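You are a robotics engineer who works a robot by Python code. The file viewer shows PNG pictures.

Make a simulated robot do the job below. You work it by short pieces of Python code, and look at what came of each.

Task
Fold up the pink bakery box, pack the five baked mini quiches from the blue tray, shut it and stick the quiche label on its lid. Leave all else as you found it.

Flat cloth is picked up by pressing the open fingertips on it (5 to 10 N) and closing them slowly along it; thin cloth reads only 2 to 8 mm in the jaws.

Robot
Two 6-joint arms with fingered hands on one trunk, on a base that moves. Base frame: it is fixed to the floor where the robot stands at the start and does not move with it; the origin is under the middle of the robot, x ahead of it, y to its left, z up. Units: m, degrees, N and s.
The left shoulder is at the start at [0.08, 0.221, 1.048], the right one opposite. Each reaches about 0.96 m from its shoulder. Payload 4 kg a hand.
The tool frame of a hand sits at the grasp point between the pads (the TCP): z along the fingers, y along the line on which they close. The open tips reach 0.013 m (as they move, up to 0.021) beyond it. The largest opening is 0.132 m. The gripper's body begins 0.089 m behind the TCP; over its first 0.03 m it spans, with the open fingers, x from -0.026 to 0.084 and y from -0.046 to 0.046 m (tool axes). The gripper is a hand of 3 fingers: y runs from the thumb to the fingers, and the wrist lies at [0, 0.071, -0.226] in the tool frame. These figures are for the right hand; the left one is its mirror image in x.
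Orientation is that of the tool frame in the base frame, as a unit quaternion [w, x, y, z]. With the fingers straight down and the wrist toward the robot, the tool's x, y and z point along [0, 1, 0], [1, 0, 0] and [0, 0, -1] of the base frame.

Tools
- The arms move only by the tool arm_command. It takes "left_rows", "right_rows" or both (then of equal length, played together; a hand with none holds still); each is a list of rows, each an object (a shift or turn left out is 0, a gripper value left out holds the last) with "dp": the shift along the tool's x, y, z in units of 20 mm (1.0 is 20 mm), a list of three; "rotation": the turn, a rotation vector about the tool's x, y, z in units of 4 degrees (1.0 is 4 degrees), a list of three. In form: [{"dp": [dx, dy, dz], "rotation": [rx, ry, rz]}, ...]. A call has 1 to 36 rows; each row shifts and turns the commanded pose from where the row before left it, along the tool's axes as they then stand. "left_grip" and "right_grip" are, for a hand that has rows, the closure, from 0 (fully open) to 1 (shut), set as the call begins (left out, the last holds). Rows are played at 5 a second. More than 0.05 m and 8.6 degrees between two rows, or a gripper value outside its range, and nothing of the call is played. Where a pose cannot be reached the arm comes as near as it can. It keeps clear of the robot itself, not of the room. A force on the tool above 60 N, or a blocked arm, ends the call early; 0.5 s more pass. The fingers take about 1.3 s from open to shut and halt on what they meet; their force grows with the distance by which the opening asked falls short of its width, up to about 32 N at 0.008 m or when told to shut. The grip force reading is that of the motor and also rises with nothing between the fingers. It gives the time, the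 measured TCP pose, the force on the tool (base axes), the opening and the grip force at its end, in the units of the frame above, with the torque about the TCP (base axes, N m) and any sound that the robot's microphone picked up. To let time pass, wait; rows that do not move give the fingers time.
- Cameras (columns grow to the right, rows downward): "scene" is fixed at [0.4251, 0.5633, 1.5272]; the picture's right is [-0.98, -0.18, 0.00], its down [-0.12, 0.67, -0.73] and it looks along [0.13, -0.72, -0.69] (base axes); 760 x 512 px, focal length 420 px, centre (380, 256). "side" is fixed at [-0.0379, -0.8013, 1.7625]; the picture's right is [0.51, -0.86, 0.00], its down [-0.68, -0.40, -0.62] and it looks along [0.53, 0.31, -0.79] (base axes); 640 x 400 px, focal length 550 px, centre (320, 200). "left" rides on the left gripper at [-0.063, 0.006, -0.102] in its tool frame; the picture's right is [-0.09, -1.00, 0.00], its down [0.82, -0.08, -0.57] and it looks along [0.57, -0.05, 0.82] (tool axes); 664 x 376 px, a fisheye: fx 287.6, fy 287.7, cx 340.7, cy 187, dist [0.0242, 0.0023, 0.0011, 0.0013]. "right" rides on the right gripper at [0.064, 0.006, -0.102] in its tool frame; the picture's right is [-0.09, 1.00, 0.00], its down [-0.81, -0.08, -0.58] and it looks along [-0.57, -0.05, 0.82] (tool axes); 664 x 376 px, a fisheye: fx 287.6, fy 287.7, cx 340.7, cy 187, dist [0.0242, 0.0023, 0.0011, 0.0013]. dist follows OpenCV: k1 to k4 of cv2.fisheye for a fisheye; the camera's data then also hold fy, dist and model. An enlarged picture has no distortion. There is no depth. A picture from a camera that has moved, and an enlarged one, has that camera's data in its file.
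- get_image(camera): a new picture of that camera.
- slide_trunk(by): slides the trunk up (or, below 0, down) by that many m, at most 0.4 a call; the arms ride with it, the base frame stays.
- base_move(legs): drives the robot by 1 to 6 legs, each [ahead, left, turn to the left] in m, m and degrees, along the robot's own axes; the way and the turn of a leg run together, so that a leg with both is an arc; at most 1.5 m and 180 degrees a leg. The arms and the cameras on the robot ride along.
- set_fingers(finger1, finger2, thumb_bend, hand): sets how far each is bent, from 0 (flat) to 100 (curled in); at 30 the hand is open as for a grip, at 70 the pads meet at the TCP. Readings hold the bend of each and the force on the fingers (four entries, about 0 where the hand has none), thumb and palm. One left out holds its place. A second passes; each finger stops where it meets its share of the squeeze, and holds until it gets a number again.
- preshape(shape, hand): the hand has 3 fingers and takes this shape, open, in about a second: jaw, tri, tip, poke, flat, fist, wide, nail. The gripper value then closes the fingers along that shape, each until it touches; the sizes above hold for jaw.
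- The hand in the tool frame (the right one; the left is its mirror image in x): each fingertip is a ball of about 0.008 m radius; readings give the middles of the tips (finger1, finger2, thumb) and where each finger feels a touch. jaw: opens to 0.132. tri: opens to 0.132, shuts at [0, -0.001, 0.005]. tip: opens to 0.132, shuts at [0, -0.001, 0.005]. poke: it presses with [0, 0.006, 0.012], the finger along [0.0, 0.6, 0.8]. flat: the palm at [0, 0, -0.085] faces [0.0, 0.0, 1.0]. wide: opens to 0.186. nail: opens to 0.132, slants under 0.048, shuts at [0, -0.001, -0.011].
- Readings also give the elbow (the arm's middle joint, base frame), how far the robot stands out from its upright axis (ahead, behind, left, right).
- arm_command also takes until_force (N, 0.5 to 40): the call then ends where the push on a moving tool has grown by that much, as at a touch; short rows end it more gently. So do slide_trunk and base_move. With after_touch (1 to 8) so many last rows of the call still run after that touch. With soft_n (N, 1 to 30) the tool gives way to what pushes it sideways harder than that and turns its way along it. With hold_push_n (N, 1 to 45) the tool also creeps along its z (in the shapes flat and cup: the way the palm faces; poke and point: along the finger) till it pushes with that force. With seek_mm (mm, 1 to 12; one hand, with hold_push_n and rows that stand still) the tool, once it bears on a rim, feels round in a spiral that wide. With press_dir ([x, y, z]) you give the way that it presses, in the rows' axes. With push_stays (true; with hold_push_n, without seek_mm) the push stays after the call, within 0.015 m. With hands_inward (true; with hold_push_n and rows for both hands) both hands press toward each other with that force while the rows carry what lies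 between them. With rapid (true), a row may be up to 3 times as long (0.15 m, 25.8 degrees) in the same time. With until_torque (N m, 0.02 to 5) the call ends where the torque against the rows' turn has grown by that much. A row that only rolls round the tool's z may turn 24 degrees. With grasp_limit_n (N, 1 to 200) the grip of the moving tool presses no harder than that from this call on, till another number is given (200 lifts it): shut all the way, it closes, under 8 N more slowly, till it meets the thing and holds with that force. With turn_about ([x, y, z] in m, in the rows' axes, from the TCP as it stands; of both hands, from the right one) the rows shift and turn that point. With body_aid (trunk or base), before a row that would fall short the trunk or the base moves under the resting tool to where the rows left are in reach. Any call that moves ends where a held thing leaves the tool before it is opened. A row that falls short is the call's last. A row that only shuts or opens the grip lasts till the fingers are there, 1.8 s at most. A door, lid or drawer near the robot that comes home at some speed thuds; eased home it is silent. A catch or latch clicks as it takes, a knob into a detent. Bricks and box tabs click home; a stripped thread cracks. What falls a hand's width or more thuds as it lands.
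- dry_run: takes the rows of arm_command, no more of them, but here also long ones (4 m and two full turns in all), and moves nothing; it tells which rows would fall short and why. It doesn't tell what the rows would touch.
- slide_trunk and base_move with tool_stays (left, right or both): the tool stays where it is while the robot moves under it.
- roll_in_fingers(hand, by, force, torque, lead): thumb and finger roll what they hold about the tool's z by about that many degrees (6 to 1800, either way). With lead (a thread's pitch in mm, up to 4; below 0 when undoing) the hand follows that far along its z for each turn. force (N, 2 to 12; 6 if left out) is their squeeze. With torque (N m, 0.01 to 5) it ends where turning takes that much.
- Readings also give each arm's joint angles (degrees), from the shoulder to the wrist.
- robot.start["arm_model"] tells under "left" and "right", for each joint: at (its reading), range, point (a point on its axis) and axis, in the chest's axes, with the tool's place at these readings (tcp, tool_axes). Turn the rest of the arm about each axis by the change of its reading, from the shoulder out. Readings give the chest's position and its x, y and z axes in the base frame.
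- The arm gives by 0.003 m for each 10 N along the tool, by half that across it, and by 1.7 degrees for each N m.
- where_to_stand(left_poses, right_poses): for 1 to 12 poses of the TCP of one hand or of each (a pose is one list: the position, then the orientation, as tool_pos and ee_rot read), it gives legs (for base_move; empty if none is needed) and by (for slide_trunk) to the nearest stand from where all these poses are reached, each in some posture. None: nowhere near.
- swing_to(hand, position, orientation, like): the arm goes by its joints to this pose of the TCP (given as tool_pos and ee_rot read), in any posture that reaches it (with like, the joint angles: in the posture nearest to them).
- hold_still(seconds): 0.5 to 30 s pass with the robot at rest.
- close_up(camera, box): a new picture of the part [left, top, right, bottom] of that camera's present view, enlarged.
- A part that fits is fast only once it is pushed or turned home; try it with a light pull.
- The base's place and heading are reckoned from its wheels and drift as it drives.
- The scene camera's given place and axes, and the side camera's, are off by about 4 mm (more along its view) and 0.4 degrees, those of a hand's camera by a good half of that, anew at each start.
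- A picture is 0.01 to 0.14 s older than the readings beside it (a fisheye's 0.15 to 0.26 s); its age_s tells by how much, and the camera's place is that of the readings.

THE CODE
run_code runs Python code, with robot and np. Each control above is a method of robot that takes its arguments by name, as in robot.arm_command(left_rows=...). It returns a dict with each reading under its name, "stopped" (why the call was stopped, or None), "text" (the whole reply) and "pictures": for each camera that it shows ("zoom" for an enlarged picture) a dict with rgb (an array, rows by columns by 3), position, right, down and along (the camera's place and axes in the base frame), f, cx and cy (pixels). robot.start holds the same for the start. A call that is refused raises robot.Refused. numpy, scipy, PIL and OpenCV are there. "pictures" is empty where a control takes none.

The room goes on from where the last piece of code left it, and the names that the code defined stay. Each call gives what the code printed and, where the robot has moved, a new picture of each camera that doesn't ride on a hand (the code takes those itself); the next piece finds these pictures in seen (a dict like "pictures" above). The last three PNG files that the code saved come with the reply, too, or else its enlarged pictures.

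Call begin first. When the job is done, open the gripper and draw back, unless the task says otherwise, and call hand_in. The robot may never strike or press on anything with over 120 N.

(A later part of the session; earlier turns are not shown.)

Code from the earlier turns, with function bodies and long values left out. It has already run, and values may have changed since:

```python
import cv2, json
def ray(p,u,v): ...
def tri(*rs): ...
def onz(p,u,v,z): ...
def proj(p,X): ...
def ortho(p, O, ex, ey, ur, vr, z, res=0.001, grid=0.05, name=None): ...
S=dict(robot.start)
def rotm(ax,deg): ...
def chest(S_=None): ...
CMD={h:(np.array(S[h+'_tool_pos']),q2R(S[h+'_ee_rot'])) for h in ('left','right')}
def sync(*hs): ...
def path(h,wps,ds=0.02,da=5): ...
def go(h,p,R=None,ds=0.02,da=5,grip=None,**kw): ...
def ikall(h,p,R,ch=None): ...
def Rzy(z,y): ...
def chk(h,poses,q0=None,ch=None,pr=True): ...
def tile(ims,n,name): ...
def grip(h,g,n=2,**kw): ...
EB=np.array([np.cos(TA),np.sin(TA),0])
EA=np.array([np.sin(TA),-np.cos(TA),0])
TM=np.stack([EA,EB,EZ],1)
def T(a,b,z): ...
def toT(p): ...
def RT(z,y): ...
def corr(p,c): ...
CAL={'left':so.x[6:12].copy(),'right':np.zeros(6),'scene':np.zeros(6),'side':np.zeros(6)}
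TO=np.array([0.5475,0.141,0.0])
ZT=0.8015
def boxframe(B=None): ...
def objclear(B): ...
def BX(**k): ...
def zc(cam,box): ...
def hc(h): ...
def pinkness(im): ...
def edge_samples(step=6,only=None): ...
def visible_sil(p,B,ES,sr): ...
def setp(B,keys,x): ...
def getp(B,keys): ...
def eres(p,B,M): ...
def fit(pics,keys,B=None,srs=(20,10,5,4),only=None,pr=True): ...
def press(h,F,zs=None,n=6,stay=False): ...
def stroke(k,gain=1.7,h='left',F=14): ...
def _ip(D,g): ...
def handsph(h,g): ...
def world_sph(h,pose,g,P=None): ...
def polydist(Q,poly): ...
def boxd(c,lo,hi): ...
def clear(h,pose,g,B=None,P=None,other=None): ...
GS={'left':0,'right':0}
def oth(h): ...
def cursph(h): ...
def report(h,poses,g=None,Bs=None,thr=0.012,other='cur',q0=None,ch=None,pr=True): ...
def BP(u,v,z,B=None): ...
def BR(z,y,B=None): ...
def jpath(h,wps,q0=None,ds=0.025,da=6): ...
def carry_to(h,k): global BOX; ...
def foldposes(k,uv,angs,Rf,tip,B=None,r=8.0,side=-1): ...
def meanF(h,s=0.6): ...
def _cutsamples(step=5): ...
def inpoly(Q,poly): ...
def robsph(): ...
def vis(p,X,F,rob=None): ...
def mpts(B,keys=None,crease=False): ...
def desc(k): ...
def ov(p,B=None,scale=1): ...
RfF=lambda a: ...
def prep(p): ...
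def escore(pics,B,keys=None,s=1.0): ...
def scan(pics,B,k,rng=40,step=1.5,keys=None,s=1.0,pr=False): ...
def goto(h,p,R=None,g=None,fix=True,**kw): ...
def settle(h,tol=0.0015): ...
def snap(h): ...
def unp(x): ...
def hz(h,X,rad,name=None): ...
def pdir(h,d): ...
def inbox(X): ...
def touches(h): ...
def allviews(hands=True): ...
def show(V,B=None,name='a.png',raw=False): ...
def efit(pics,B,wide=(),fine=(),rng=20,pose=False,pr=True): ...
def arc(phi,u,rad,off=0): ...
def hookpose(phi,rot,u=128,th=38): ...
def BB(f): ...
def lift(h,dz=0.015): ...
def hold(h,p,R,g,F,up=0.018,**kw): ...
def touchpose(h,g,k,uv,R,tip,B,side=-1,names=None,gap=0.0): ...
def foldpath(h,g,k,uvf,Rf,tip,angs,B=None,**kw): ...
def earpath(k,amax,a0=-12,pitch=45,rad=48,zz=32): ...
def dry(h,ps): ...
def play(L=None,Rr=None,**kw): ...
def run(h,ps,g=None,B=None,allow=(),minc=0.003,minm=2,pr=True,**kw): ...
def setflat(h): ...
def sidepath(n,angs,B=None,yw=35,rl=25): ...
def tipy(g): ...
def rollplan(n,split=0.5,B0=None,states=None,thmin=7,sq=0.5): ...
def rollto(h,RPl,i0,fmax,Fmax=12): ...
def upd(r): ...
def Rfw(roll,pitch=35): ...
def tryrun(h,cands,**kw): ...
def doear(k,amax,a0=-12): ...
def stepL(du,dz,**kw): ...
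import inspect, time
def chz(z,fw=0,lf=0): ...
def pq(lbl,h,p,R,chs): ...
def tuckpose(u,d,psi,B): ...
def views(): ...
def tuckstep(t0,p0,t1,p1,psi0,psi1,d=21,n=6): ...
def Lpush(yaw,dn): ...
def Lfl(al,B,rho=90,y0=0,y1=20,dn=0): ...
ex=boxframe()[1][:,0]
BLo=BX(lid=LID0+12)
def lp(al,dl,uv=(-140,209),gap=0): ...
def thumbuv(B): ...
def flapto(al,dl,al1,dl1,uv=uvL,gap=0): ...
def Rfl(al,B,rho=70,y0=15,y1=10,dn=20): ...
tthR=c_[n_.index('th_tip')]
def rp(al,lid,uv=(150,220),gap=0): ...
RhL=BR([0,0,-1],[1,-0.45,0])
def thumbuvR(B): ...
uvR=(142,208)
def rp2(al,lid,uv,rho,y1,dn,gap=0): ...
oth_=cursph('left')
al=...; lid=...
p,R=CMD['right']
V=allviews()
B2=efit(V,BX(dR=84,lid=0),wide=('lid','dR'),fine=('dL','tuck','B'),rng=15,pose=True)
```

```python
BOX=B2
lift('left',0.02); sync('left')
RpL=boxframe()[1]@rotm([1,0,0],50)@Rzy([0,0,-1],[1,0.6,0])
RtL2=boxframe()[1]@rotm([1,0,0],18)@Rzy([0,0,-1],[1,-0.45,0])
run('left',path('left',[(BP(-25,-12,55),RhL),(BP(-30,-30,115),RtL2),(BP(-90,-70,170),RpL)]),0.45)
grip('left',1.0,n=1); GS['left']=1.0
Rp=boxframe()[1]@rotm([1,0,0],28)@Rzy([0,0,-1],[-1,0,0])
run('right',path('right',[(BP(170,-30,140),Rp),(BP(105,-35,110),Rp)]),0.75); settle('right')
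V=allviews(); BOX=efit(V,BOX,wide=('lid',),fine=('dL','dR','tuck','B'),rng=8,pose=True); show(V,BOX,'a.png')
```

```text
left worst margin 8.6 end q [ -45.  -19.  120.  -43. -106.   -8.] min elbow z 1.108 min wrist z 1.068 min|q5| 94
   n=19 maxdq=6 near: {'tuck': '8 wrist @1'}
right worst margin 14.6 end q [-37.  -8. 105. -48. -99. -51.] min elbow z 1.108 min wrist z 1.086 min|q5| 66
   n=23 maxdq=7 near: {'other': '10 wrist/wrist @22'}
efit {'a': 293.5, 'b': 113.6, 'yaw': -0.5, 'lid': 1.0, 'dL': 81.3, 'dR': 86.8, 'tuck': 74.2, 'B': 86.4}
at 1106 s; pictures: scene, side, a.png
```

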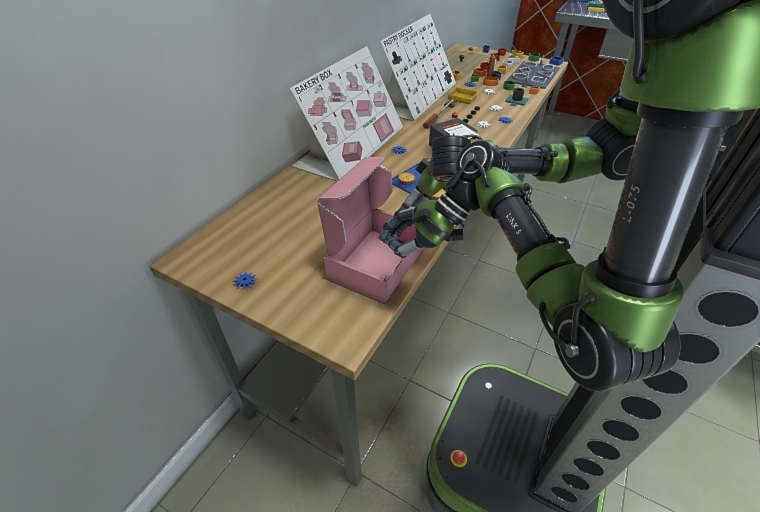

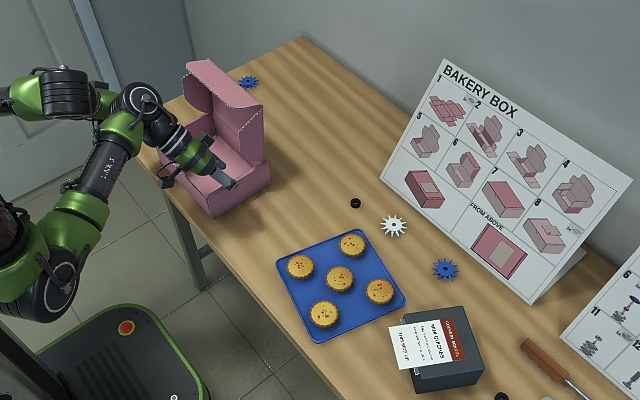

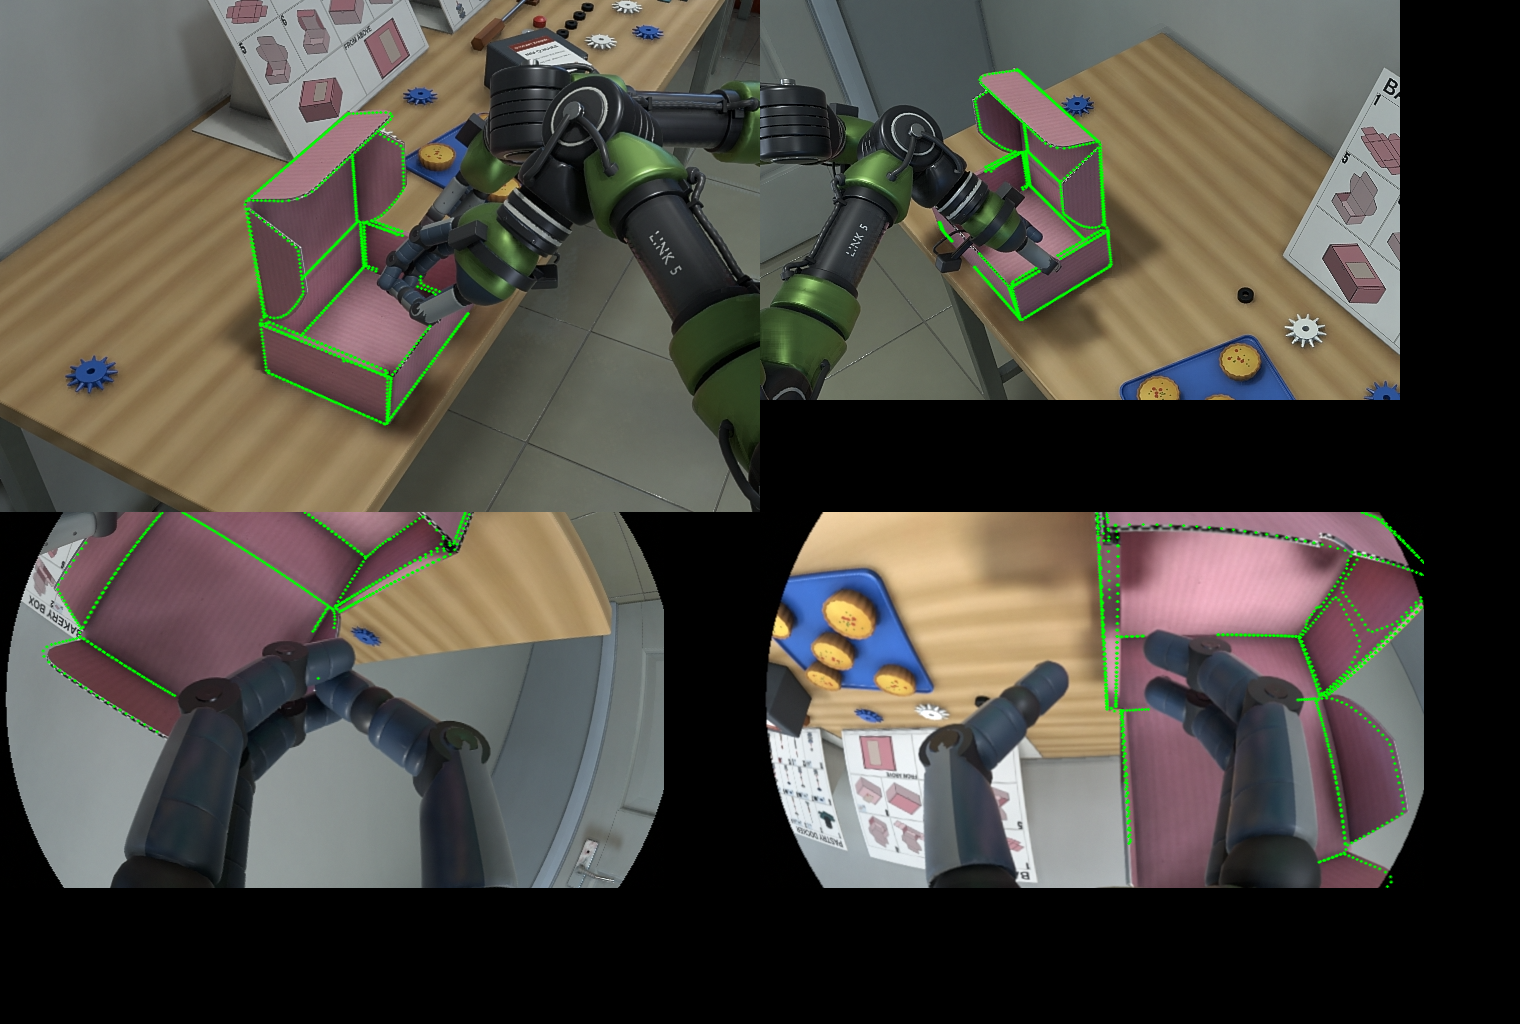

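```python
Rp=boxframe()[1]@rotm([1,0,0],28)@Rzy([0,0,-1],[-1,0,0]); pR=(BP(105,-30,45),Rp)
oR=chk('right',[pR],pr=False)[1][0]; sphR=world_sph('right',pR,1.0,oR[2])
tipc=np.array([0,0,0.004])
for yaw,dn,roll in((20,15,0),(35,15,0),(35,30,0),(35,15,-30),(20,15,-30),(35,30,30),(20,30,-40)):
    out=[];q0=None
    for ph in(0,-30,-65):
        R=boxframe()[1]@rotm([0,0,1],-yaw)@rotm([1,0,0],-dn+ph*0.25)@rotm([0,1,0],roll)@Rzy([0,1,0],[0,0,1])
        Bk=BX(lid=ph); ps=touchpose('left',1.0,'lid',(-10,235),R,tipc,Bk,side=1)
        w,o=chk('left',[ps],pr=False); cl=clear('left',ps,1.0,Bk,o[0][2],sphR)
        out.append((int(w),round(cl['other'][0]*1000),{k:round(v[0]*1000) for k,v in cl.items() if v[0]<0.01 and k not in('other','lid')}))
    print(yaw,dn,roll,out)
```

```text
20 15 0 [(42, 22, {}), (46, 49, {}), (41, 56, {})]
35 15 0 [(43, 38, {}), (44, 75, {}), (40, 86, {})]
35 30 0 [(32, 32, {'tuck': 3}), (24, 80, {}), (23, 86, {})]
35 15 -30 [(45, 41, {}), (37, 87, {}), (34, 107, {})]
20 15 -30 [(44, 34, {}), (48, 69, {}), (42, 80, {})]
35 30 30 [(40, 43, {'tuck': 4}), (34, 65, {}), (32, 63, {})]
20 30 -40 [(39, 42, {'tuck': 5}), (30, 82, {}), (27, 93, {})]
at 1106 s; pictures: none, as the robot has not moved
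```

```python
def lidpush(ph,gap=0):
    R=boxframe()[1]@rotm([0,0,1],-35)@rotm([1,0,0],-15+ph*0.25)@rotm([0,1,0],-15)@Rzy([0,1,0],[0,0,1])
    return touchpose('left',1.0,'lid',(-10,240),R,tipc,BX(lid=ph),side=1,gap=gap)
p0=lidpush(1,0.015)
ps=path('left',[(BP(-130,-70,175),CMD['left'][1]),(BP(-75,-40,175),p0[1])])
w,best,o=report('left',ps,1.0); 
run('left',ps,1.0,pr=False); settle('left')
goto('right',*pR,ds=0.012,pr=True)
grip('right',1.0,n=5,grasp_limit_n=26); GS['right']=1.0
go('right',CMD['right'][0]-[0,0,0.003],ds=0.001); print(meanF('right'),S['right_width'])
ps=path('left',[p0]); w,best,o=report('left',ps,1.0); assert best['other'][0]>0.02
run('left',ps,1.0,pr=False)
run('left',path('left',[lidpush(ph) for ph in np.arange(0,-66,-5)]),1.0,allow=('lid','tuck','dL','dR'),pr=False); print(meanF('left'),meanF('right'))
V=allviews(); B2=efit(V,BX(lid=-62),wide=('lid',),fine=('dL','dR','tuck','B'),rng=15,pose=True); show(V,B2,'a.png')
```

```text
left worst margin 10.4 end q [  1. -26. 118.  31. -70. -34.] min elbow z 1.120 min wrist z 1.101 min|q5| 70
   n=17 maxdq=6 near: {'other': '19 wrist/wrist @0'}
right worst margin 16.9 end q [-38.  -6.  92. -47. -94. -41.] min elbow z 1.109 min wrist z 1.047 min|q5| 94
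   n=6 maxdq=2 near: {'F': '7 f1_0 @5', 'TR': '9 f1_tip @1', 'IR': '9 f1_tip @1'}
(array([-0.1,  0.1,  2.5]), [12.3, 13.4, 0.1, 0.0, 25.5, 0.1]) 0.0068
left worst margin 31.3 end q [-11. -12. 105.  25. -66. -21.] min elbow z 1.110 min wrist z 1.092 min|q5| 66
   n=6 maxdq=3 near: {'other': '16 cam/wrist @3'}
Traceback (most recent call last):
  File "code122", line 11, in <module>
    ps=path('left',[p0]); w,best,o=report('left',ps,1.0); assert best['other'][0]>0.02
                                                                 ^^^^^^^^^^^^^^^^^^^^^
AssertionError
at 1117 s; pictures: scene, side
```

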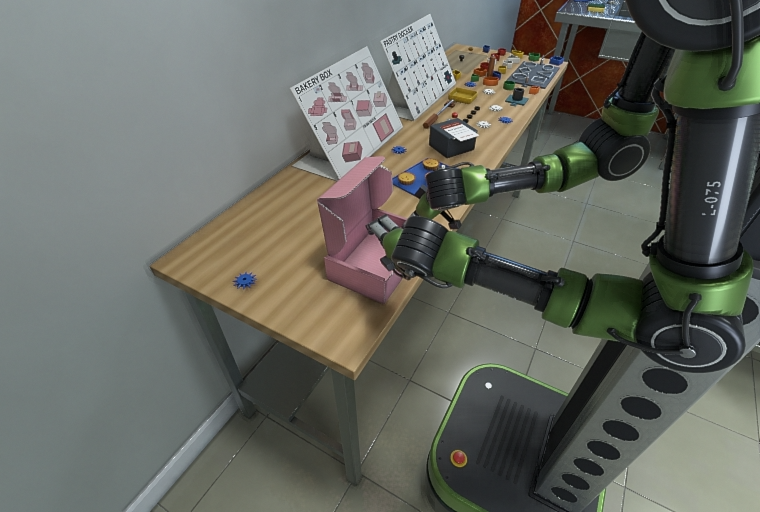

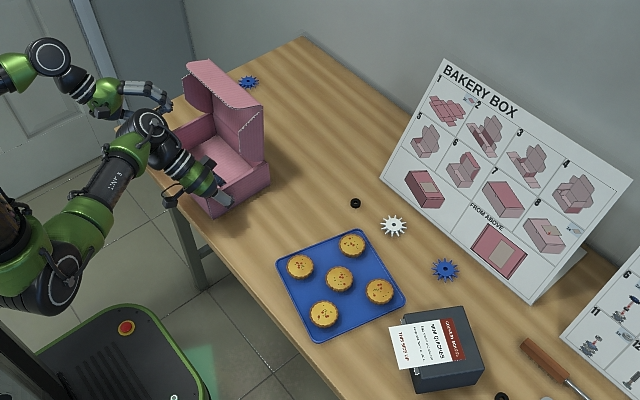

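```python
go('right',CMD['right'][0]-[0,0,0.002],ds=0.001); print(meanF('right'))
ps=path('left',[(BP(-58,10,168),p0[1]),(BP(-35,45,165),p0[1]),p0]); w,best,o=report('left',ps,1.0); assert best['other'][0]>0.018
run('left',ps,1.0,pr=False)
run('left',path('left',[lidpush(ph) for ph in np.arange(0,-66,-5)]),1.0,allow=('lid','tuck','dL','dR'),pr=False); print(meanF('left'),meanF('right'))
V=allviews(); B2=efit(V,BX(lid=-62),wide=('lid',),fine=('dL','dR','tuck','B'),rng=15,pose=True); show(V,B2,'a.png')
```

```text
(array([ 0.5, -0.2,  8.8]), [13.4, 13.1, 0.0, 0.1, 26.8, 0.0])
left worst margin 31.7 end q [-11. -11. 105.  26. -66. -21.] min elbow z 1.109 min wrist z 1.091 min|q5| 66
   n=8 maxdq=3 near: {'other': '20 cam/wrist @7'}
(array([-0.8, -1.2,  1.3]), [0.0, 0.0, 0.1, 0.1, 0.1, 0.1]) (array([-0.1, -0. ,  8.1]), [13.7, 13.4, 0.1, 0.1, 26.3, 0.1])
efit {'a': 291.8, 'b': 114.5, 'yaw': -0.8, 'lid': -64.7, 'dL': 81.9, 'dR': 83.0, 'tuck': 73.5, 'B': 85.8}
at 1126 s; pictures: scene, side, a.png
```

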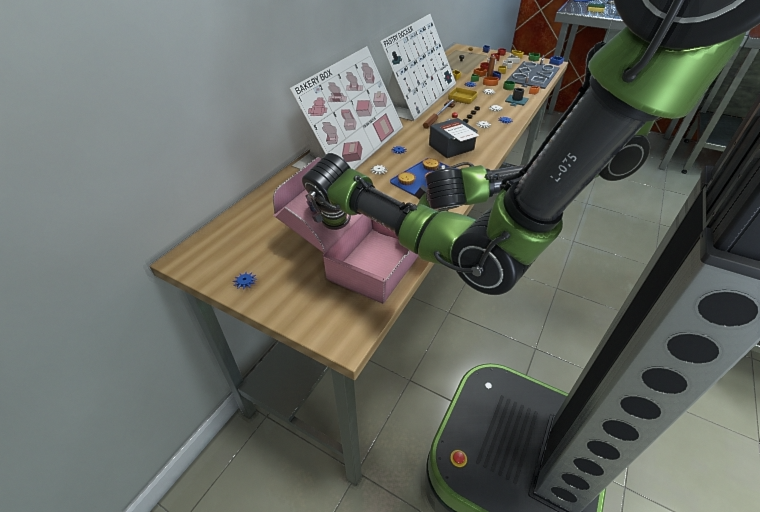

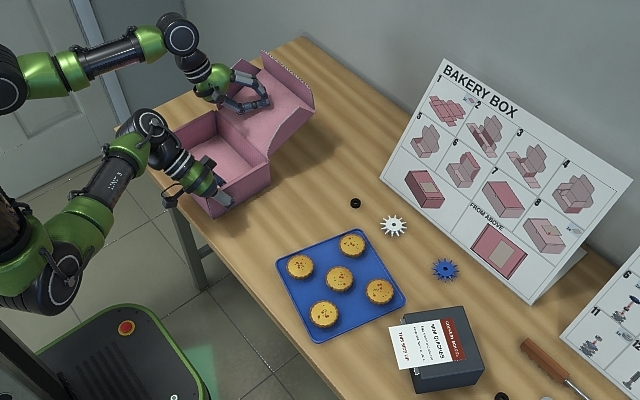

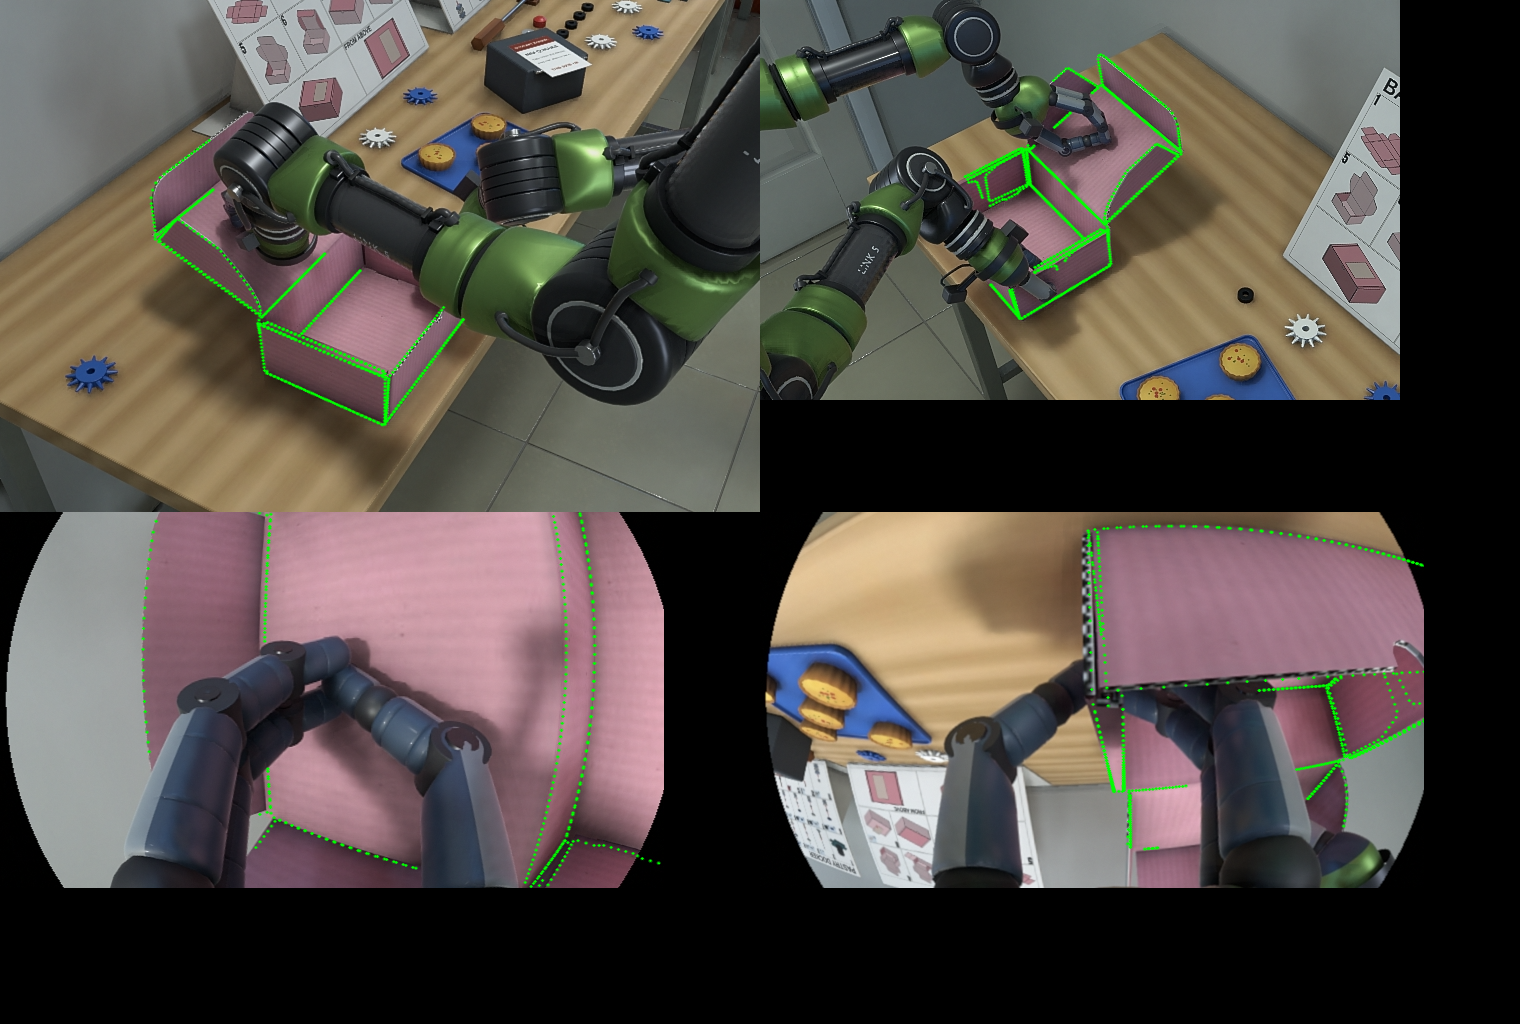

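```python
upd(robot.hold_still(seconds=3))
run('left',path('left',[lidpush(ph) for ph in np.arange(-60,-19,5)]),1.0,BX(lid=-40),allow=('lid','tuck','dL','dR'),pr=False)
BOX=BX(lid=-40,a=B2['a'],b=B2['b'],yaw=B2['yaw'])
R=CMD['left'][1]
run('left',path('left',[(BP(-60,20,180),R),(BP(-200,-30,200),R)]),1.0)
go('right',CMD['right'][0]+[0,0,0.004],ds=0.002); grip('right',0.75,n=4); GS['right']=0.75
run('right',path('right',[(BP(105,-32,110),CMD['right'][1])],ds=0.012),0.75)
V=allviews(); BOX=efit(V,BOX,wide=('lid',),fine=('dL','dR','tuck','B','F'),rng=15,pose=True); show(V,BOX,'a.png')
zs=zc('side',[260,215,420,350]); zc_=zc('scene',[380,145,490,215]); tile([zs['rgb'],zc_['rgb']],2,'b.png')
```

```text
left worst margin 20.0 end q [ 28. -18. 119.  32. -95. -50.] min elbow z 1.107 min wrist z 1.111 min|q5| 74
   n=13 maxdq=4 near: {'other': '37 cam/wrist @3'}
right worst margin 13.1 end q [ -38.   -7.  104.  -48. -102.  -49.] min elbow z 1.107 min wrist z 1.057 min|q5| 95
   n=6 maxdq=2 near: {'F': '11 f1_0 @0', 'TR': '11 f2_tip @2', 'IR': '10 f1_tip @0'}
efit {'a': 294.0, 'b': 116.4, 'yaw': -0.7, 'lid': -49.1, 'dL': 78.4, 'dR': 86.8, 'tuck': 76.1, 'B': 86.1, 'F': 85.7}
at 1144 s; pictures: scene, side, a.png, b.png
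```

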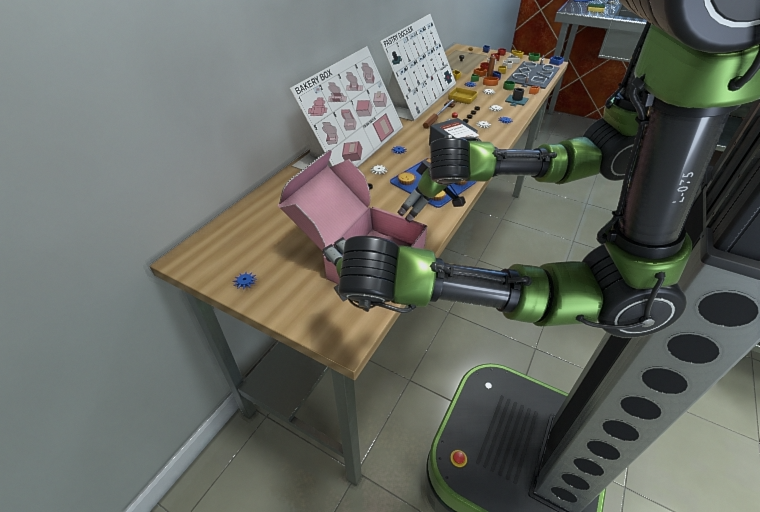

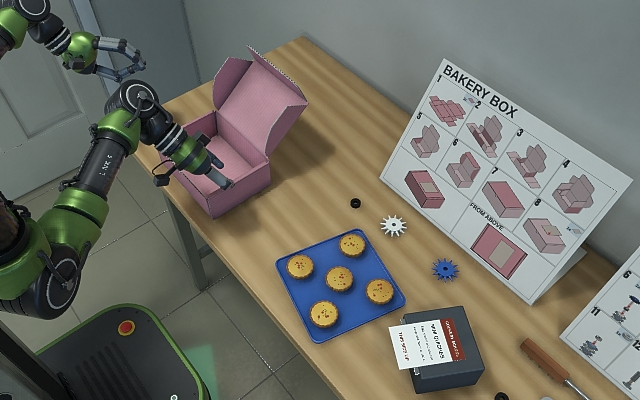

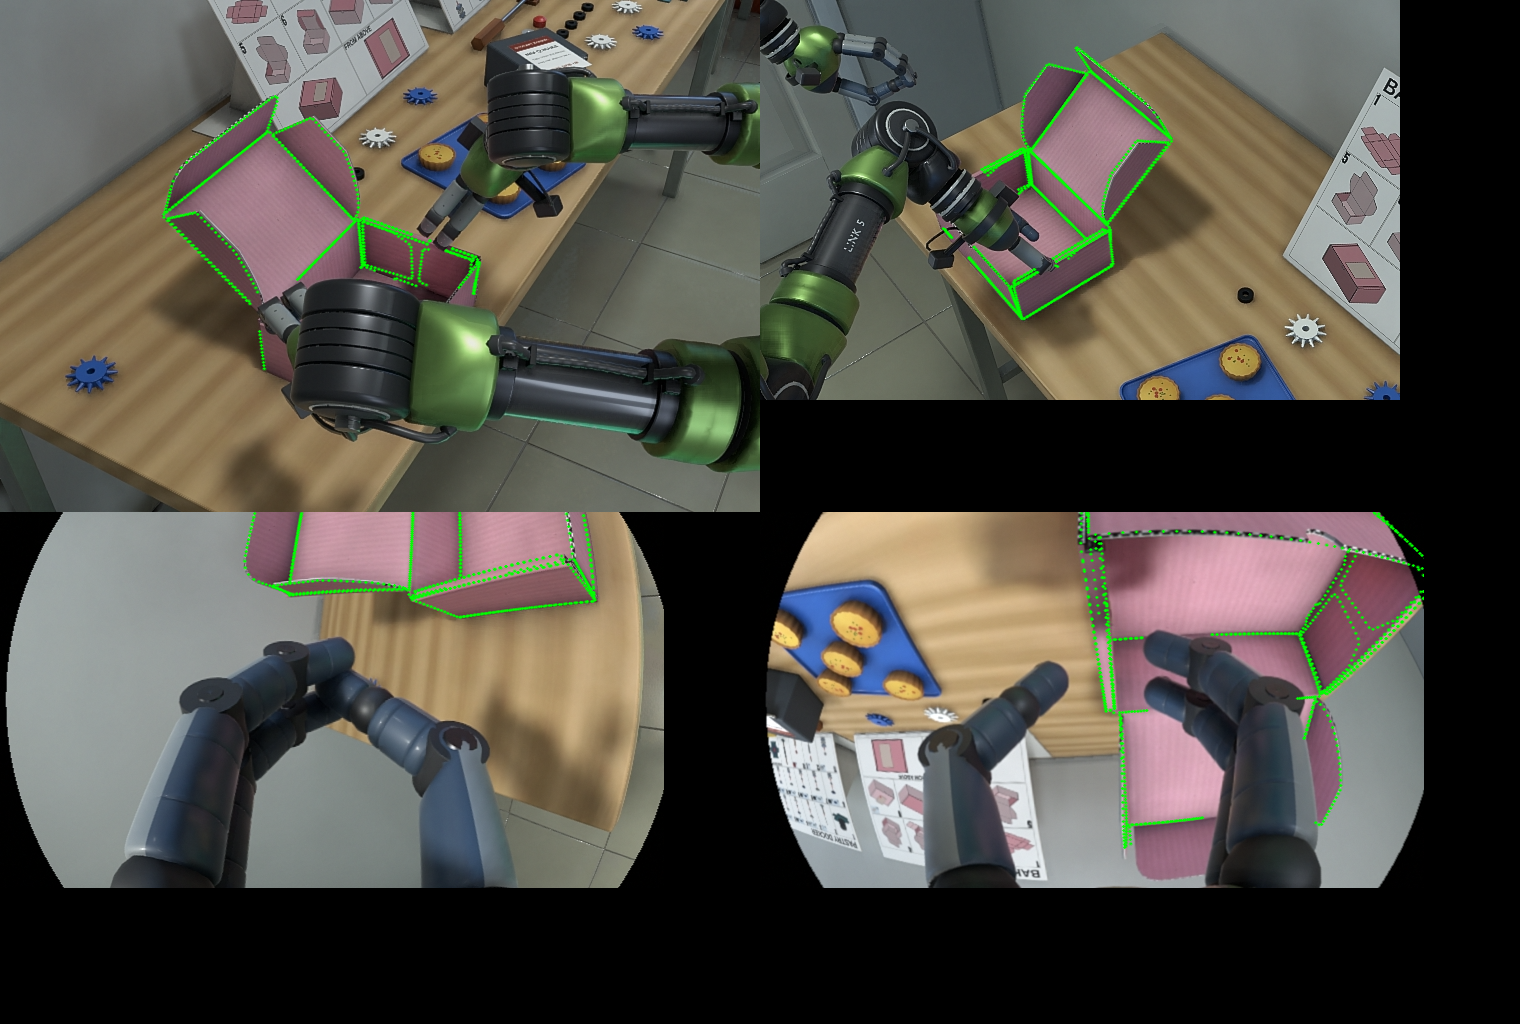

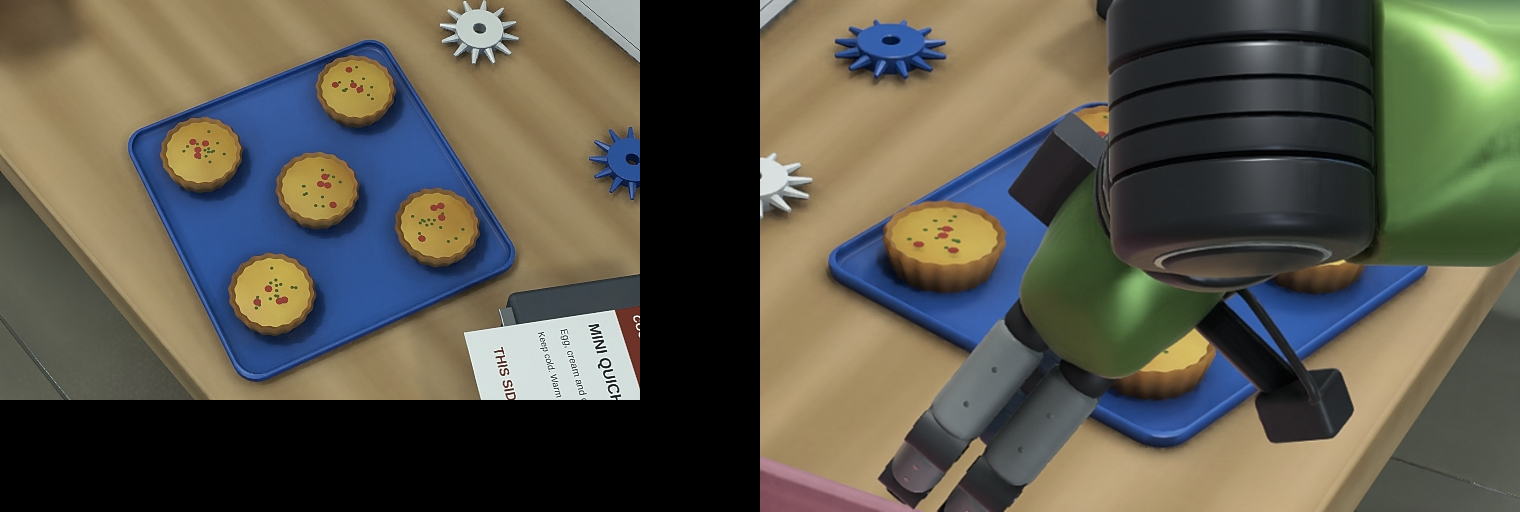

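```python
BOX['ang'].update(F=87,dL=81,dR=85,tuck=74)
Rv=TM@rotm([1,0,0],5)@Rzy([0,0,-1],[-1,-0.3,0])
run('right',path('right',[(T(0.50,0.08,ZT+0.14),Rv),(T(0.62,0.09,ZT+0.14),Rv)]),0.2); settle('right')
upd(robot.hold_still(seconds=0.6)); h1=hc('right')
run('right',path('right',[(T(0.46,0.02,ZT+0.14),TM@rotm([0,1,0],-35)@Rzy([0,0,-1],[-0.3,-1,0])@rotm([0,0,1],0))]) if False else path('right',[(T(0.72,0.10,ZT+0.16),Rv)]),0.2); settle('right')
upd(robot.hold_still(seconds=0.6)); h2=hc('right')
tile([h1['rgb'],h2['rgb']],2,'a.png')
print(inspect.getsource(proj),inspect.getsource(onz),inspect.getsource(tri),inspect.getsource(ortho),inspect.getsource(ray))
```

```text
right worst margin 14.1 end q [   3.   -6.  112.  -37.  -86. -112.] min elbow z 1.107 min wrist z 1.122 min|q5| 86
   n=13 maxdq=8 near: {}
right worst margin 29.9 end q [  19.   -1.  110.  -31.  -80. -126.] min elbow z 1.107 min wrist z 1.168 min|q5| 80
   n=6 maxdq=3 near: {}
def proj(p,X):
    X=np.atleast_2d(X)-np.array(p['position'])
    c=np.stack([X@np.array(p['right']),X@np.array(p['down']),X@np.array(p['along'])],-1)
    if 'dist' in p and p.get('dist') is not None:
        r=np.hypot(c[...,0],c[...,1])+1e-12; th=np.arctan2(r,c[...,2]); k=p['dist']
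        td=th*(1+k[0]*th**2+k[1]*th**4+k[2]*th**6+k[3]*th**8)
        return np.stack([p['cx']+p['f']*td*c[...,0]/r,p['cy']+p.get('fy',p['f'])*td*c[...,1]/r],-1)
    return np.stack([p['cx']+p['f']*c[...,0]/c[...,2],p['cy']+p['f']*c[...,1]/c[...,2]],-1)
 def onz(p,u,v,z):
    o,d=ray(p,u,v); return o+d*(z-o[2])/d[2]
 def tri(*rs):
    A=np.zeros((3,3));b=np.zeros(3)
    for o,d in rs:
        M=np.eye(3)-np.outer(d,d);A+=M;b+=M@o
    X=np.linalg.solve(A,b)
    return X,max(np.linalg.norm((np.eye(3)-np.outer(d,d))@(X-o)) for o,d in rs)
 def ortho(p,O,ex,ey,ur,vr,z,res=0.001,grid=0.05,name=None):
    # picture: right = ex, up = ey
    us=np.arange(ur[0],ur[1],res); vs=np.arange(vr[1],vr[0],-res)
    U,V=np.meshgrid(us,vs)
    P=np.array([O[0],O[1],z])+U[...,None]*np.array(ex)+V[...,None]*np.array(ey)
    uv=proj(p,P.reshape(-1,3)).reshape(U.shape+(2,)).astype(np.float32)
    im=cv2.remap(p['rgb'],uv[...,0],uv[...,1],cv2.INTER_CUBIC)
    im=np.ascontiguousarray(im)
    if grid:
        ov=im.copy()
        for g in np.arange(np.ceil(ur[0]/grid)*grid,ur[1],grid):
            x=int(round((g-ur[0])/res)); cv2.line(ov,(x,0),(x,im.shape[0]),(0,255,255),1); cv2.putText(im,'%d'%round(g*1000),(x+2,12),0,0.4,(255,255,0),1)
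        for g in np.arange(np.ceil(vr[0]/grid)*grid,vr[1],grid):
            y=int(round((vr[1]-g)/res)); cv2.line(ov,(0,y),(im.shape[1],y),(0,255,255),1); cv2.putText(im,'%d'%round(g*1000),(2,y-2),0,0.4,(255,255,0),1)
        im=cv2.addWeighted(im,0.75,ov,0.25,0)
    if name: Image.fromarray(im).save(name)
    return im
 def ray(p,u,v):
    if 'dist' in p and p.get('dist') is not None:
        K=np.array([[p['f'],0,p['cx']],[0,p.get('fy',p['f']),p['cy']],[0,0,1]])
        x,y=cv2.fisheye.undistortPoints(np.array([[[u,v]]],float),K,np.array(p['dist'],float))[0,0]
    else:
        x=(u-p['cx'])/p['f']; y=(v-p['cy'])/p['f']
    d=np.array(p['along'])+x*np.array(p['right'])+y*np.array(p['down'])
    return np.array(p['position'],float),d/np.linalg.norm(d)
at 1154 s; pictures: scene, side, a.png
```

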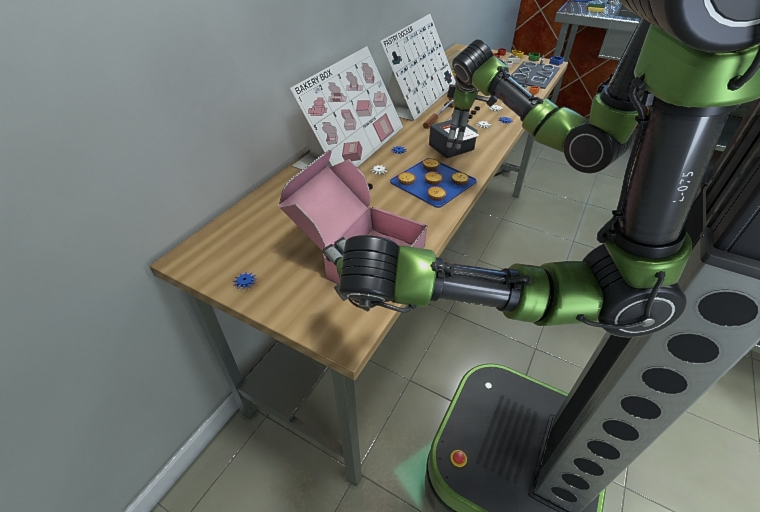

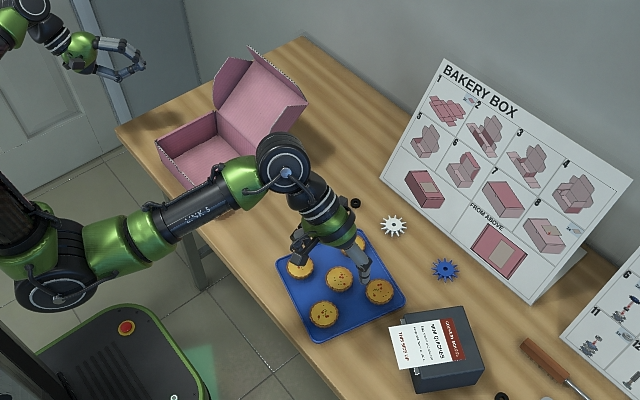

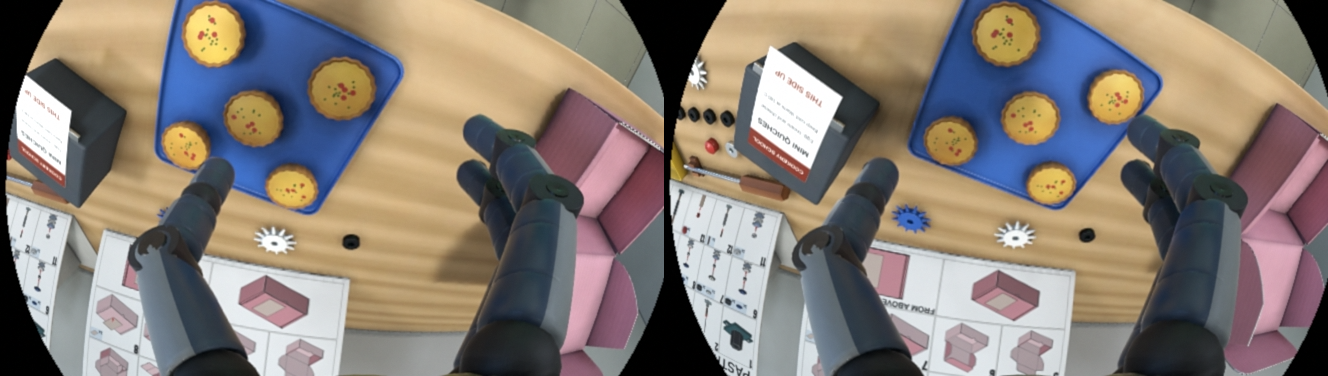

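```python
from scipy.optimize import least_squares
from scipy import ndimage as ndi
sc=zc('scene',[380,145,490,215]); hz2=corr(robot.close_up(camera='right',box=[230,0,520,220])['pictures']['zoom'],CAL['right'])
def qmask(p):
    x=cv2.GaussianBlur(p['rgb'],(0,0),0.8).astype(float); return (x[...,0]-x[...,2])>5
Q0=[toT(onz(zs,u,v,ZT+0.025))[:2] for u,v in((202,152),(356,89),(317,188),(437,225),(272,292))]; print(np.round(Q0,3))
def qpts(a,b,z0,H,Rt,Rb,n=72):
    t=np.linspace(0,2*np.pi,n,endpoint=False); c=np.c_[np.cos(t),np.sin(t)]
    return np.vstack([np.c_[a+Rt*c[:,0],b+Rt*c[:,1],np.full(n,z0+H)],np.c_[a+Rb*c[:,0],b+Rb*c[:,1],np.full(n,z0)]])@TM.T+TO
dirs=np.c_[np.cos(np.linspace(0,2*np.pi,24,endpoint=False)),np.sin(np.linspace(0,2*np.pi,24,endpoint=False))]
obs=[]
for iv,p in enumerate((zs,sc,hz2,h1)):
    m=qmask(p); lab,n=ndi.label(m)
    for k,q in enumerate(Q0):
        uv=proj(p,T(q[0],q[1],ZT+0.022))[0].round().astype(int)
        if not(0<=uv[0]<m.shape[1] and 0<=uv[1]<m.shape[0]): continue
        l=lab[uv[1],uv[0]]
        if l==0: continue
        ys,xs=np.nonzero(lab==l); pm=proj(p,qpts(q[0],q[1],ZT+0.003,0.022,0.03,0.025))
        if np.ptp(xs)>1.25*np.ptp(pm[:,0]) or np.ptp(ys)>1.3*np.ptp(pm[:,1]) or ys.min()==0: print('skip',iv,k); continue
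        obs.append((p,k,(np.c_[xs,ys]@dirs.T).max(0)+0.5,np.linalg.norm(T(q[0],q[1],ZT)-p['position'])/p['f']*1000,iv))
def res(x):
    return np.concatenate([((proj(p,qpts(x[4+2*k],x[5+2*k],*x[:4]))@dirs.T).max(0)-s)*w for p,k,s,w,iv in obs])
r=least_squares(res,np.r_[ZT+0.003,0.022,0.029,0.025,np.ravel(Q0)],loss='soft_l1',x_scale=0.001)
print('z0-ZT,H,Rt,Rb',np.round((r.x[:4]-[ZT,0,0,0])*1000,1),'rms',np.sqrt(np.mean(res(r.x)**2))); Q=r.x[4:].reshape(5,2); print(np.round(Q,4)); QS=r.x[:4]
ims=[]
for p in(zs,sc,hz2):
    im=p['rgb'].copy()
    for q in Q:
        for u,v in proj(p,qpts(*q,*QS,n=36)): cv2.circle(im,(int(round(u)),int(round(v))),1,(0,255,0),-1)
    ims.append(im)
tile(ims,2,'a.png')
```

```text
[[0.627 0.098]
 [0.656 0.21 ]
 [0.697 0.138]
 [0.768 0.179]
 [0.735 0.067]]
skip 1 1
skip 1 3
skip 1 4
skip 3 1
skip 3 3
skip 3 4
z0-ZT,H,Rt,Rb [ 6.4 12.9 27.5 23.9] rms 1.1312583693320934
[[0.6224 0.0996]
 [0.6506 0.2138]
 [0.693  0.1409]
 [0.7632 0.1831]
 [0.7303 0.0701]]
at 1156 s; pictures: a.png
```

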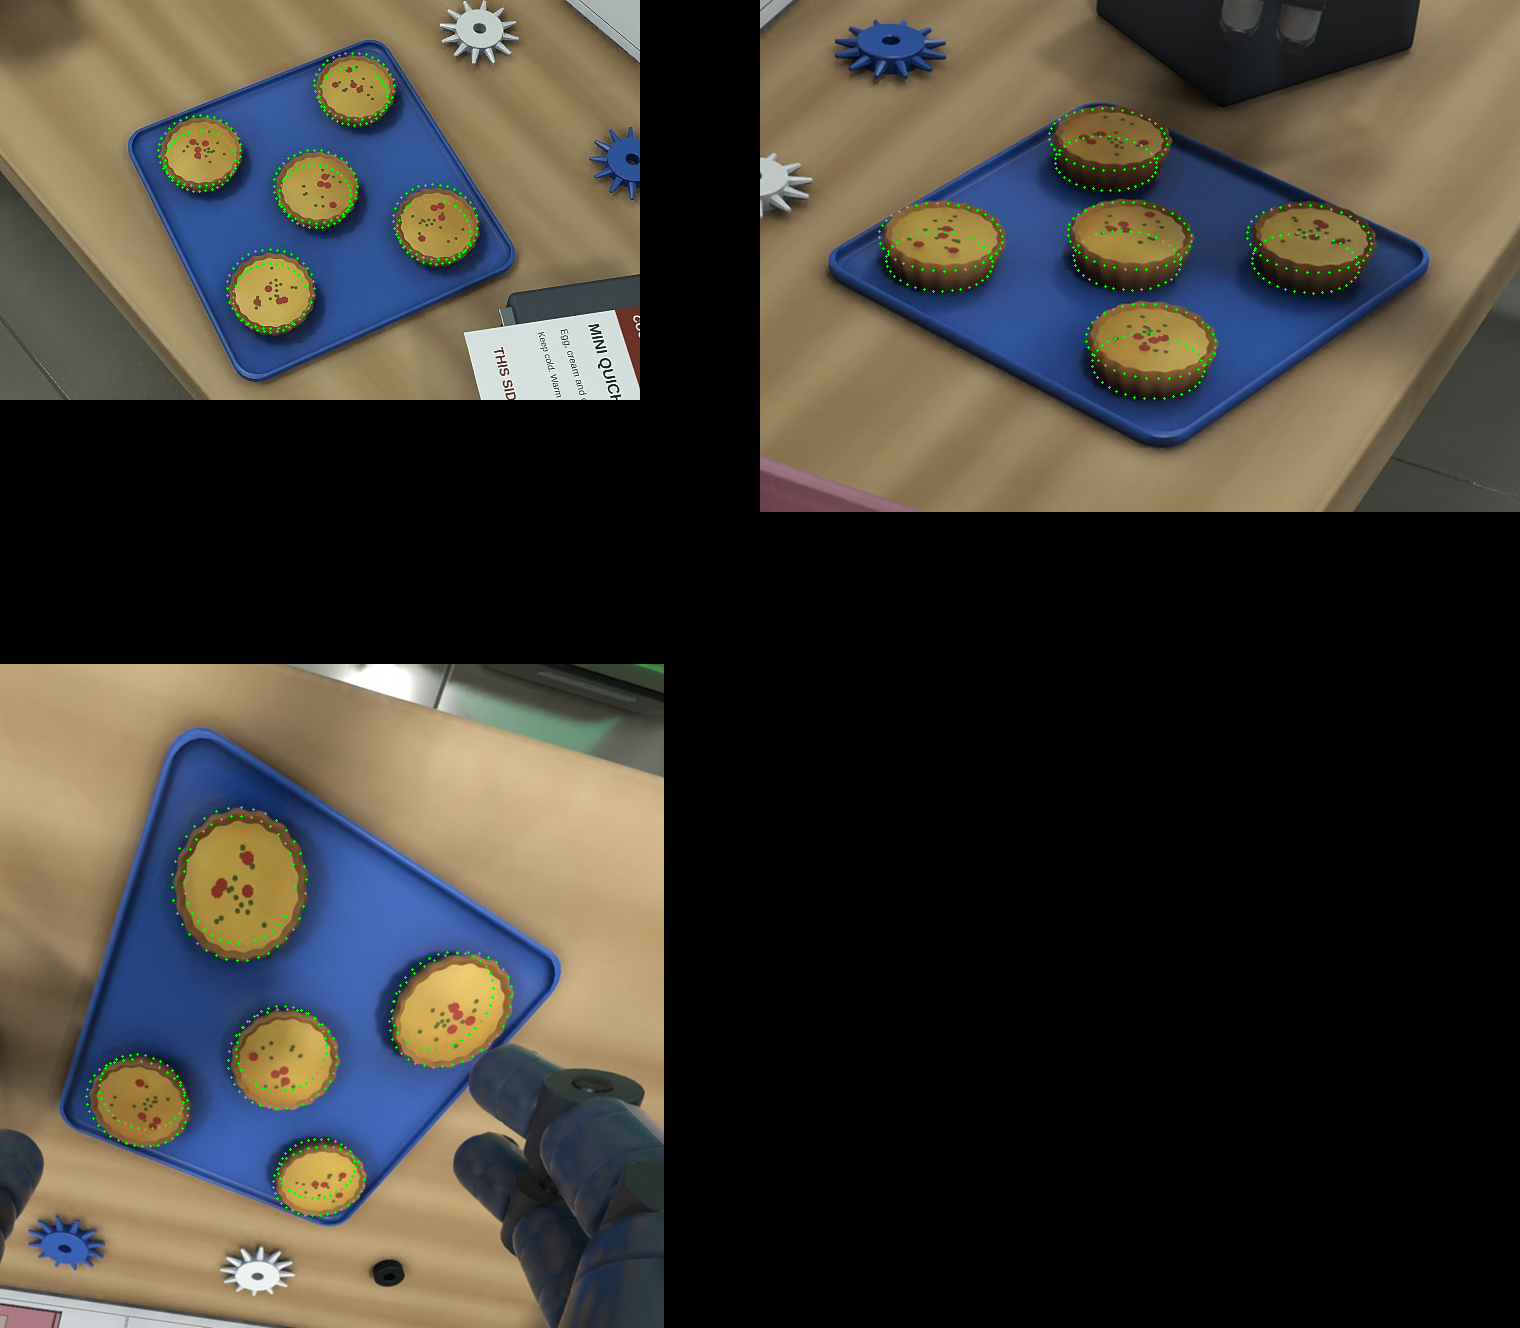

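```python
im=ortho(zs,TO,EA,EB,(0.56,0.86),(0.0,0.29),ZT+0.007,res=0.0005,grid=0.02)
im2=ortho(hz2,TO,EA,EB,(0.56,0.86),(0.0,0.29),ZT+0.007,res=0.0005,grid=0.02)
tile([im,im2],2,'a.png')
def Rd(th): return RT([0,0,-1],[np.cos(np.radians(th)),np.sin(np.radians(th)),0])   # th: heading of tool y in table axes
c,C=chest()
for z in(1.485,1.56):
    ch=(np.array([c[0],c[1],z]),C)
    for nm,p in(('box',BP(0,0,15)),('boxhi',BP(0,0,115)),('tray',T(0.69,0.14,ZT+0.015)),('trayhi',T(0.69,0.14,ZT+0.115))):
        print(z,nm,{th:(lambda o:(int(o[0][1]),int(o[0][0][5])) if o else None)([x for x in ikall('right',p,Rd(th),ch) if x[0][4]<0]) for th in range(-90,271,30)})
```

```text
1.485 box {-90: (38, -133), -60: (-6, -178), -30: (36, 135), 0: (44, 103), 30: (27, 77), 60: (13, 53), 90: (5, 27), 120: (3, 0), 150: (5, -26), 180: (13, -52), 210: (26, -76), 240: (44, -101), 270: (38, -133)}
1.485 boxhi {-90: (29, -142), -60: (-7, -179), -30: (28, 143), 0: (31, 113), 30: (13, 89), 60: (-2, 64), 90: (-13, 34), 120: (-17, 0), 150: (-13, -33), 180: (-2, -63), 210: (12, -88), 240: (30, -112), 270: (29, -142)}
1.485 tray {-90: (23, 148), -60: (50, 112), -30: (31, 85), 0: (16, 61), 30: (5, 36), 60: (1, 9), 90: (2, -18), 120: (8, -44), 150: (20, -69), 180: (37, -93), 210: (49, -122), 240: (8, -163), 270: (23, 148)}
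1.485 trayhi {-90: (17, 154), -60: (36, 122), -30: (18, 96), 0: (1, 72), 30: (-11, 45), 60: (-18, 11), 90: (-16, -23), 120: (-7, -54), 150: (7, -80), 180: (24, -104), 210: (40, -131), 240: (5, -166), 270: (17, 154)}
1.56 box {-90: (48, -123), -60: (-6, -178), -30: (46, 125), 0: (49, 91), 30: (36, 66), 60: None, 90: None, 120: None, 150: None, 180: None, 210: (35, -65), 240: (49, -90), 270: (48, -123)}
1.56 boxhi {-90: (35, -136), -60: (-7, -179), -30: (34, 137), 0: (41, 106), 30: (23, 80), 60: (9, 56), 90: (0, 29), 120: (-3, 0), 150: (0, -28), 180: (8, -55), 210: (22, -79), 240: (40, -104), 270: (35, -136)}
1.56 tray {-90: (32, 139), -60: (55, 101), -30: (43, 74), 0: (29, 50), 30: None, 60: None, 90: None, 120: None, 150: (35, -58), 180: (49, -82), 210: (58, -111), 240: (13, -158), 270: (32, 139)}
1.56 trayhi {-90: (22, 149), -60: (46, 114), -30: (28, 88), 0: (12, 64), 30: (0, 38), 60: (-4, 9), 90: (-3, -19), 120: (4, -47), 150: (17, -72), 180: (34, -96), 210: (46, -125), 240: (7, -164), 270: (22, 149)}
at 1156 s; pictures: a.png
```

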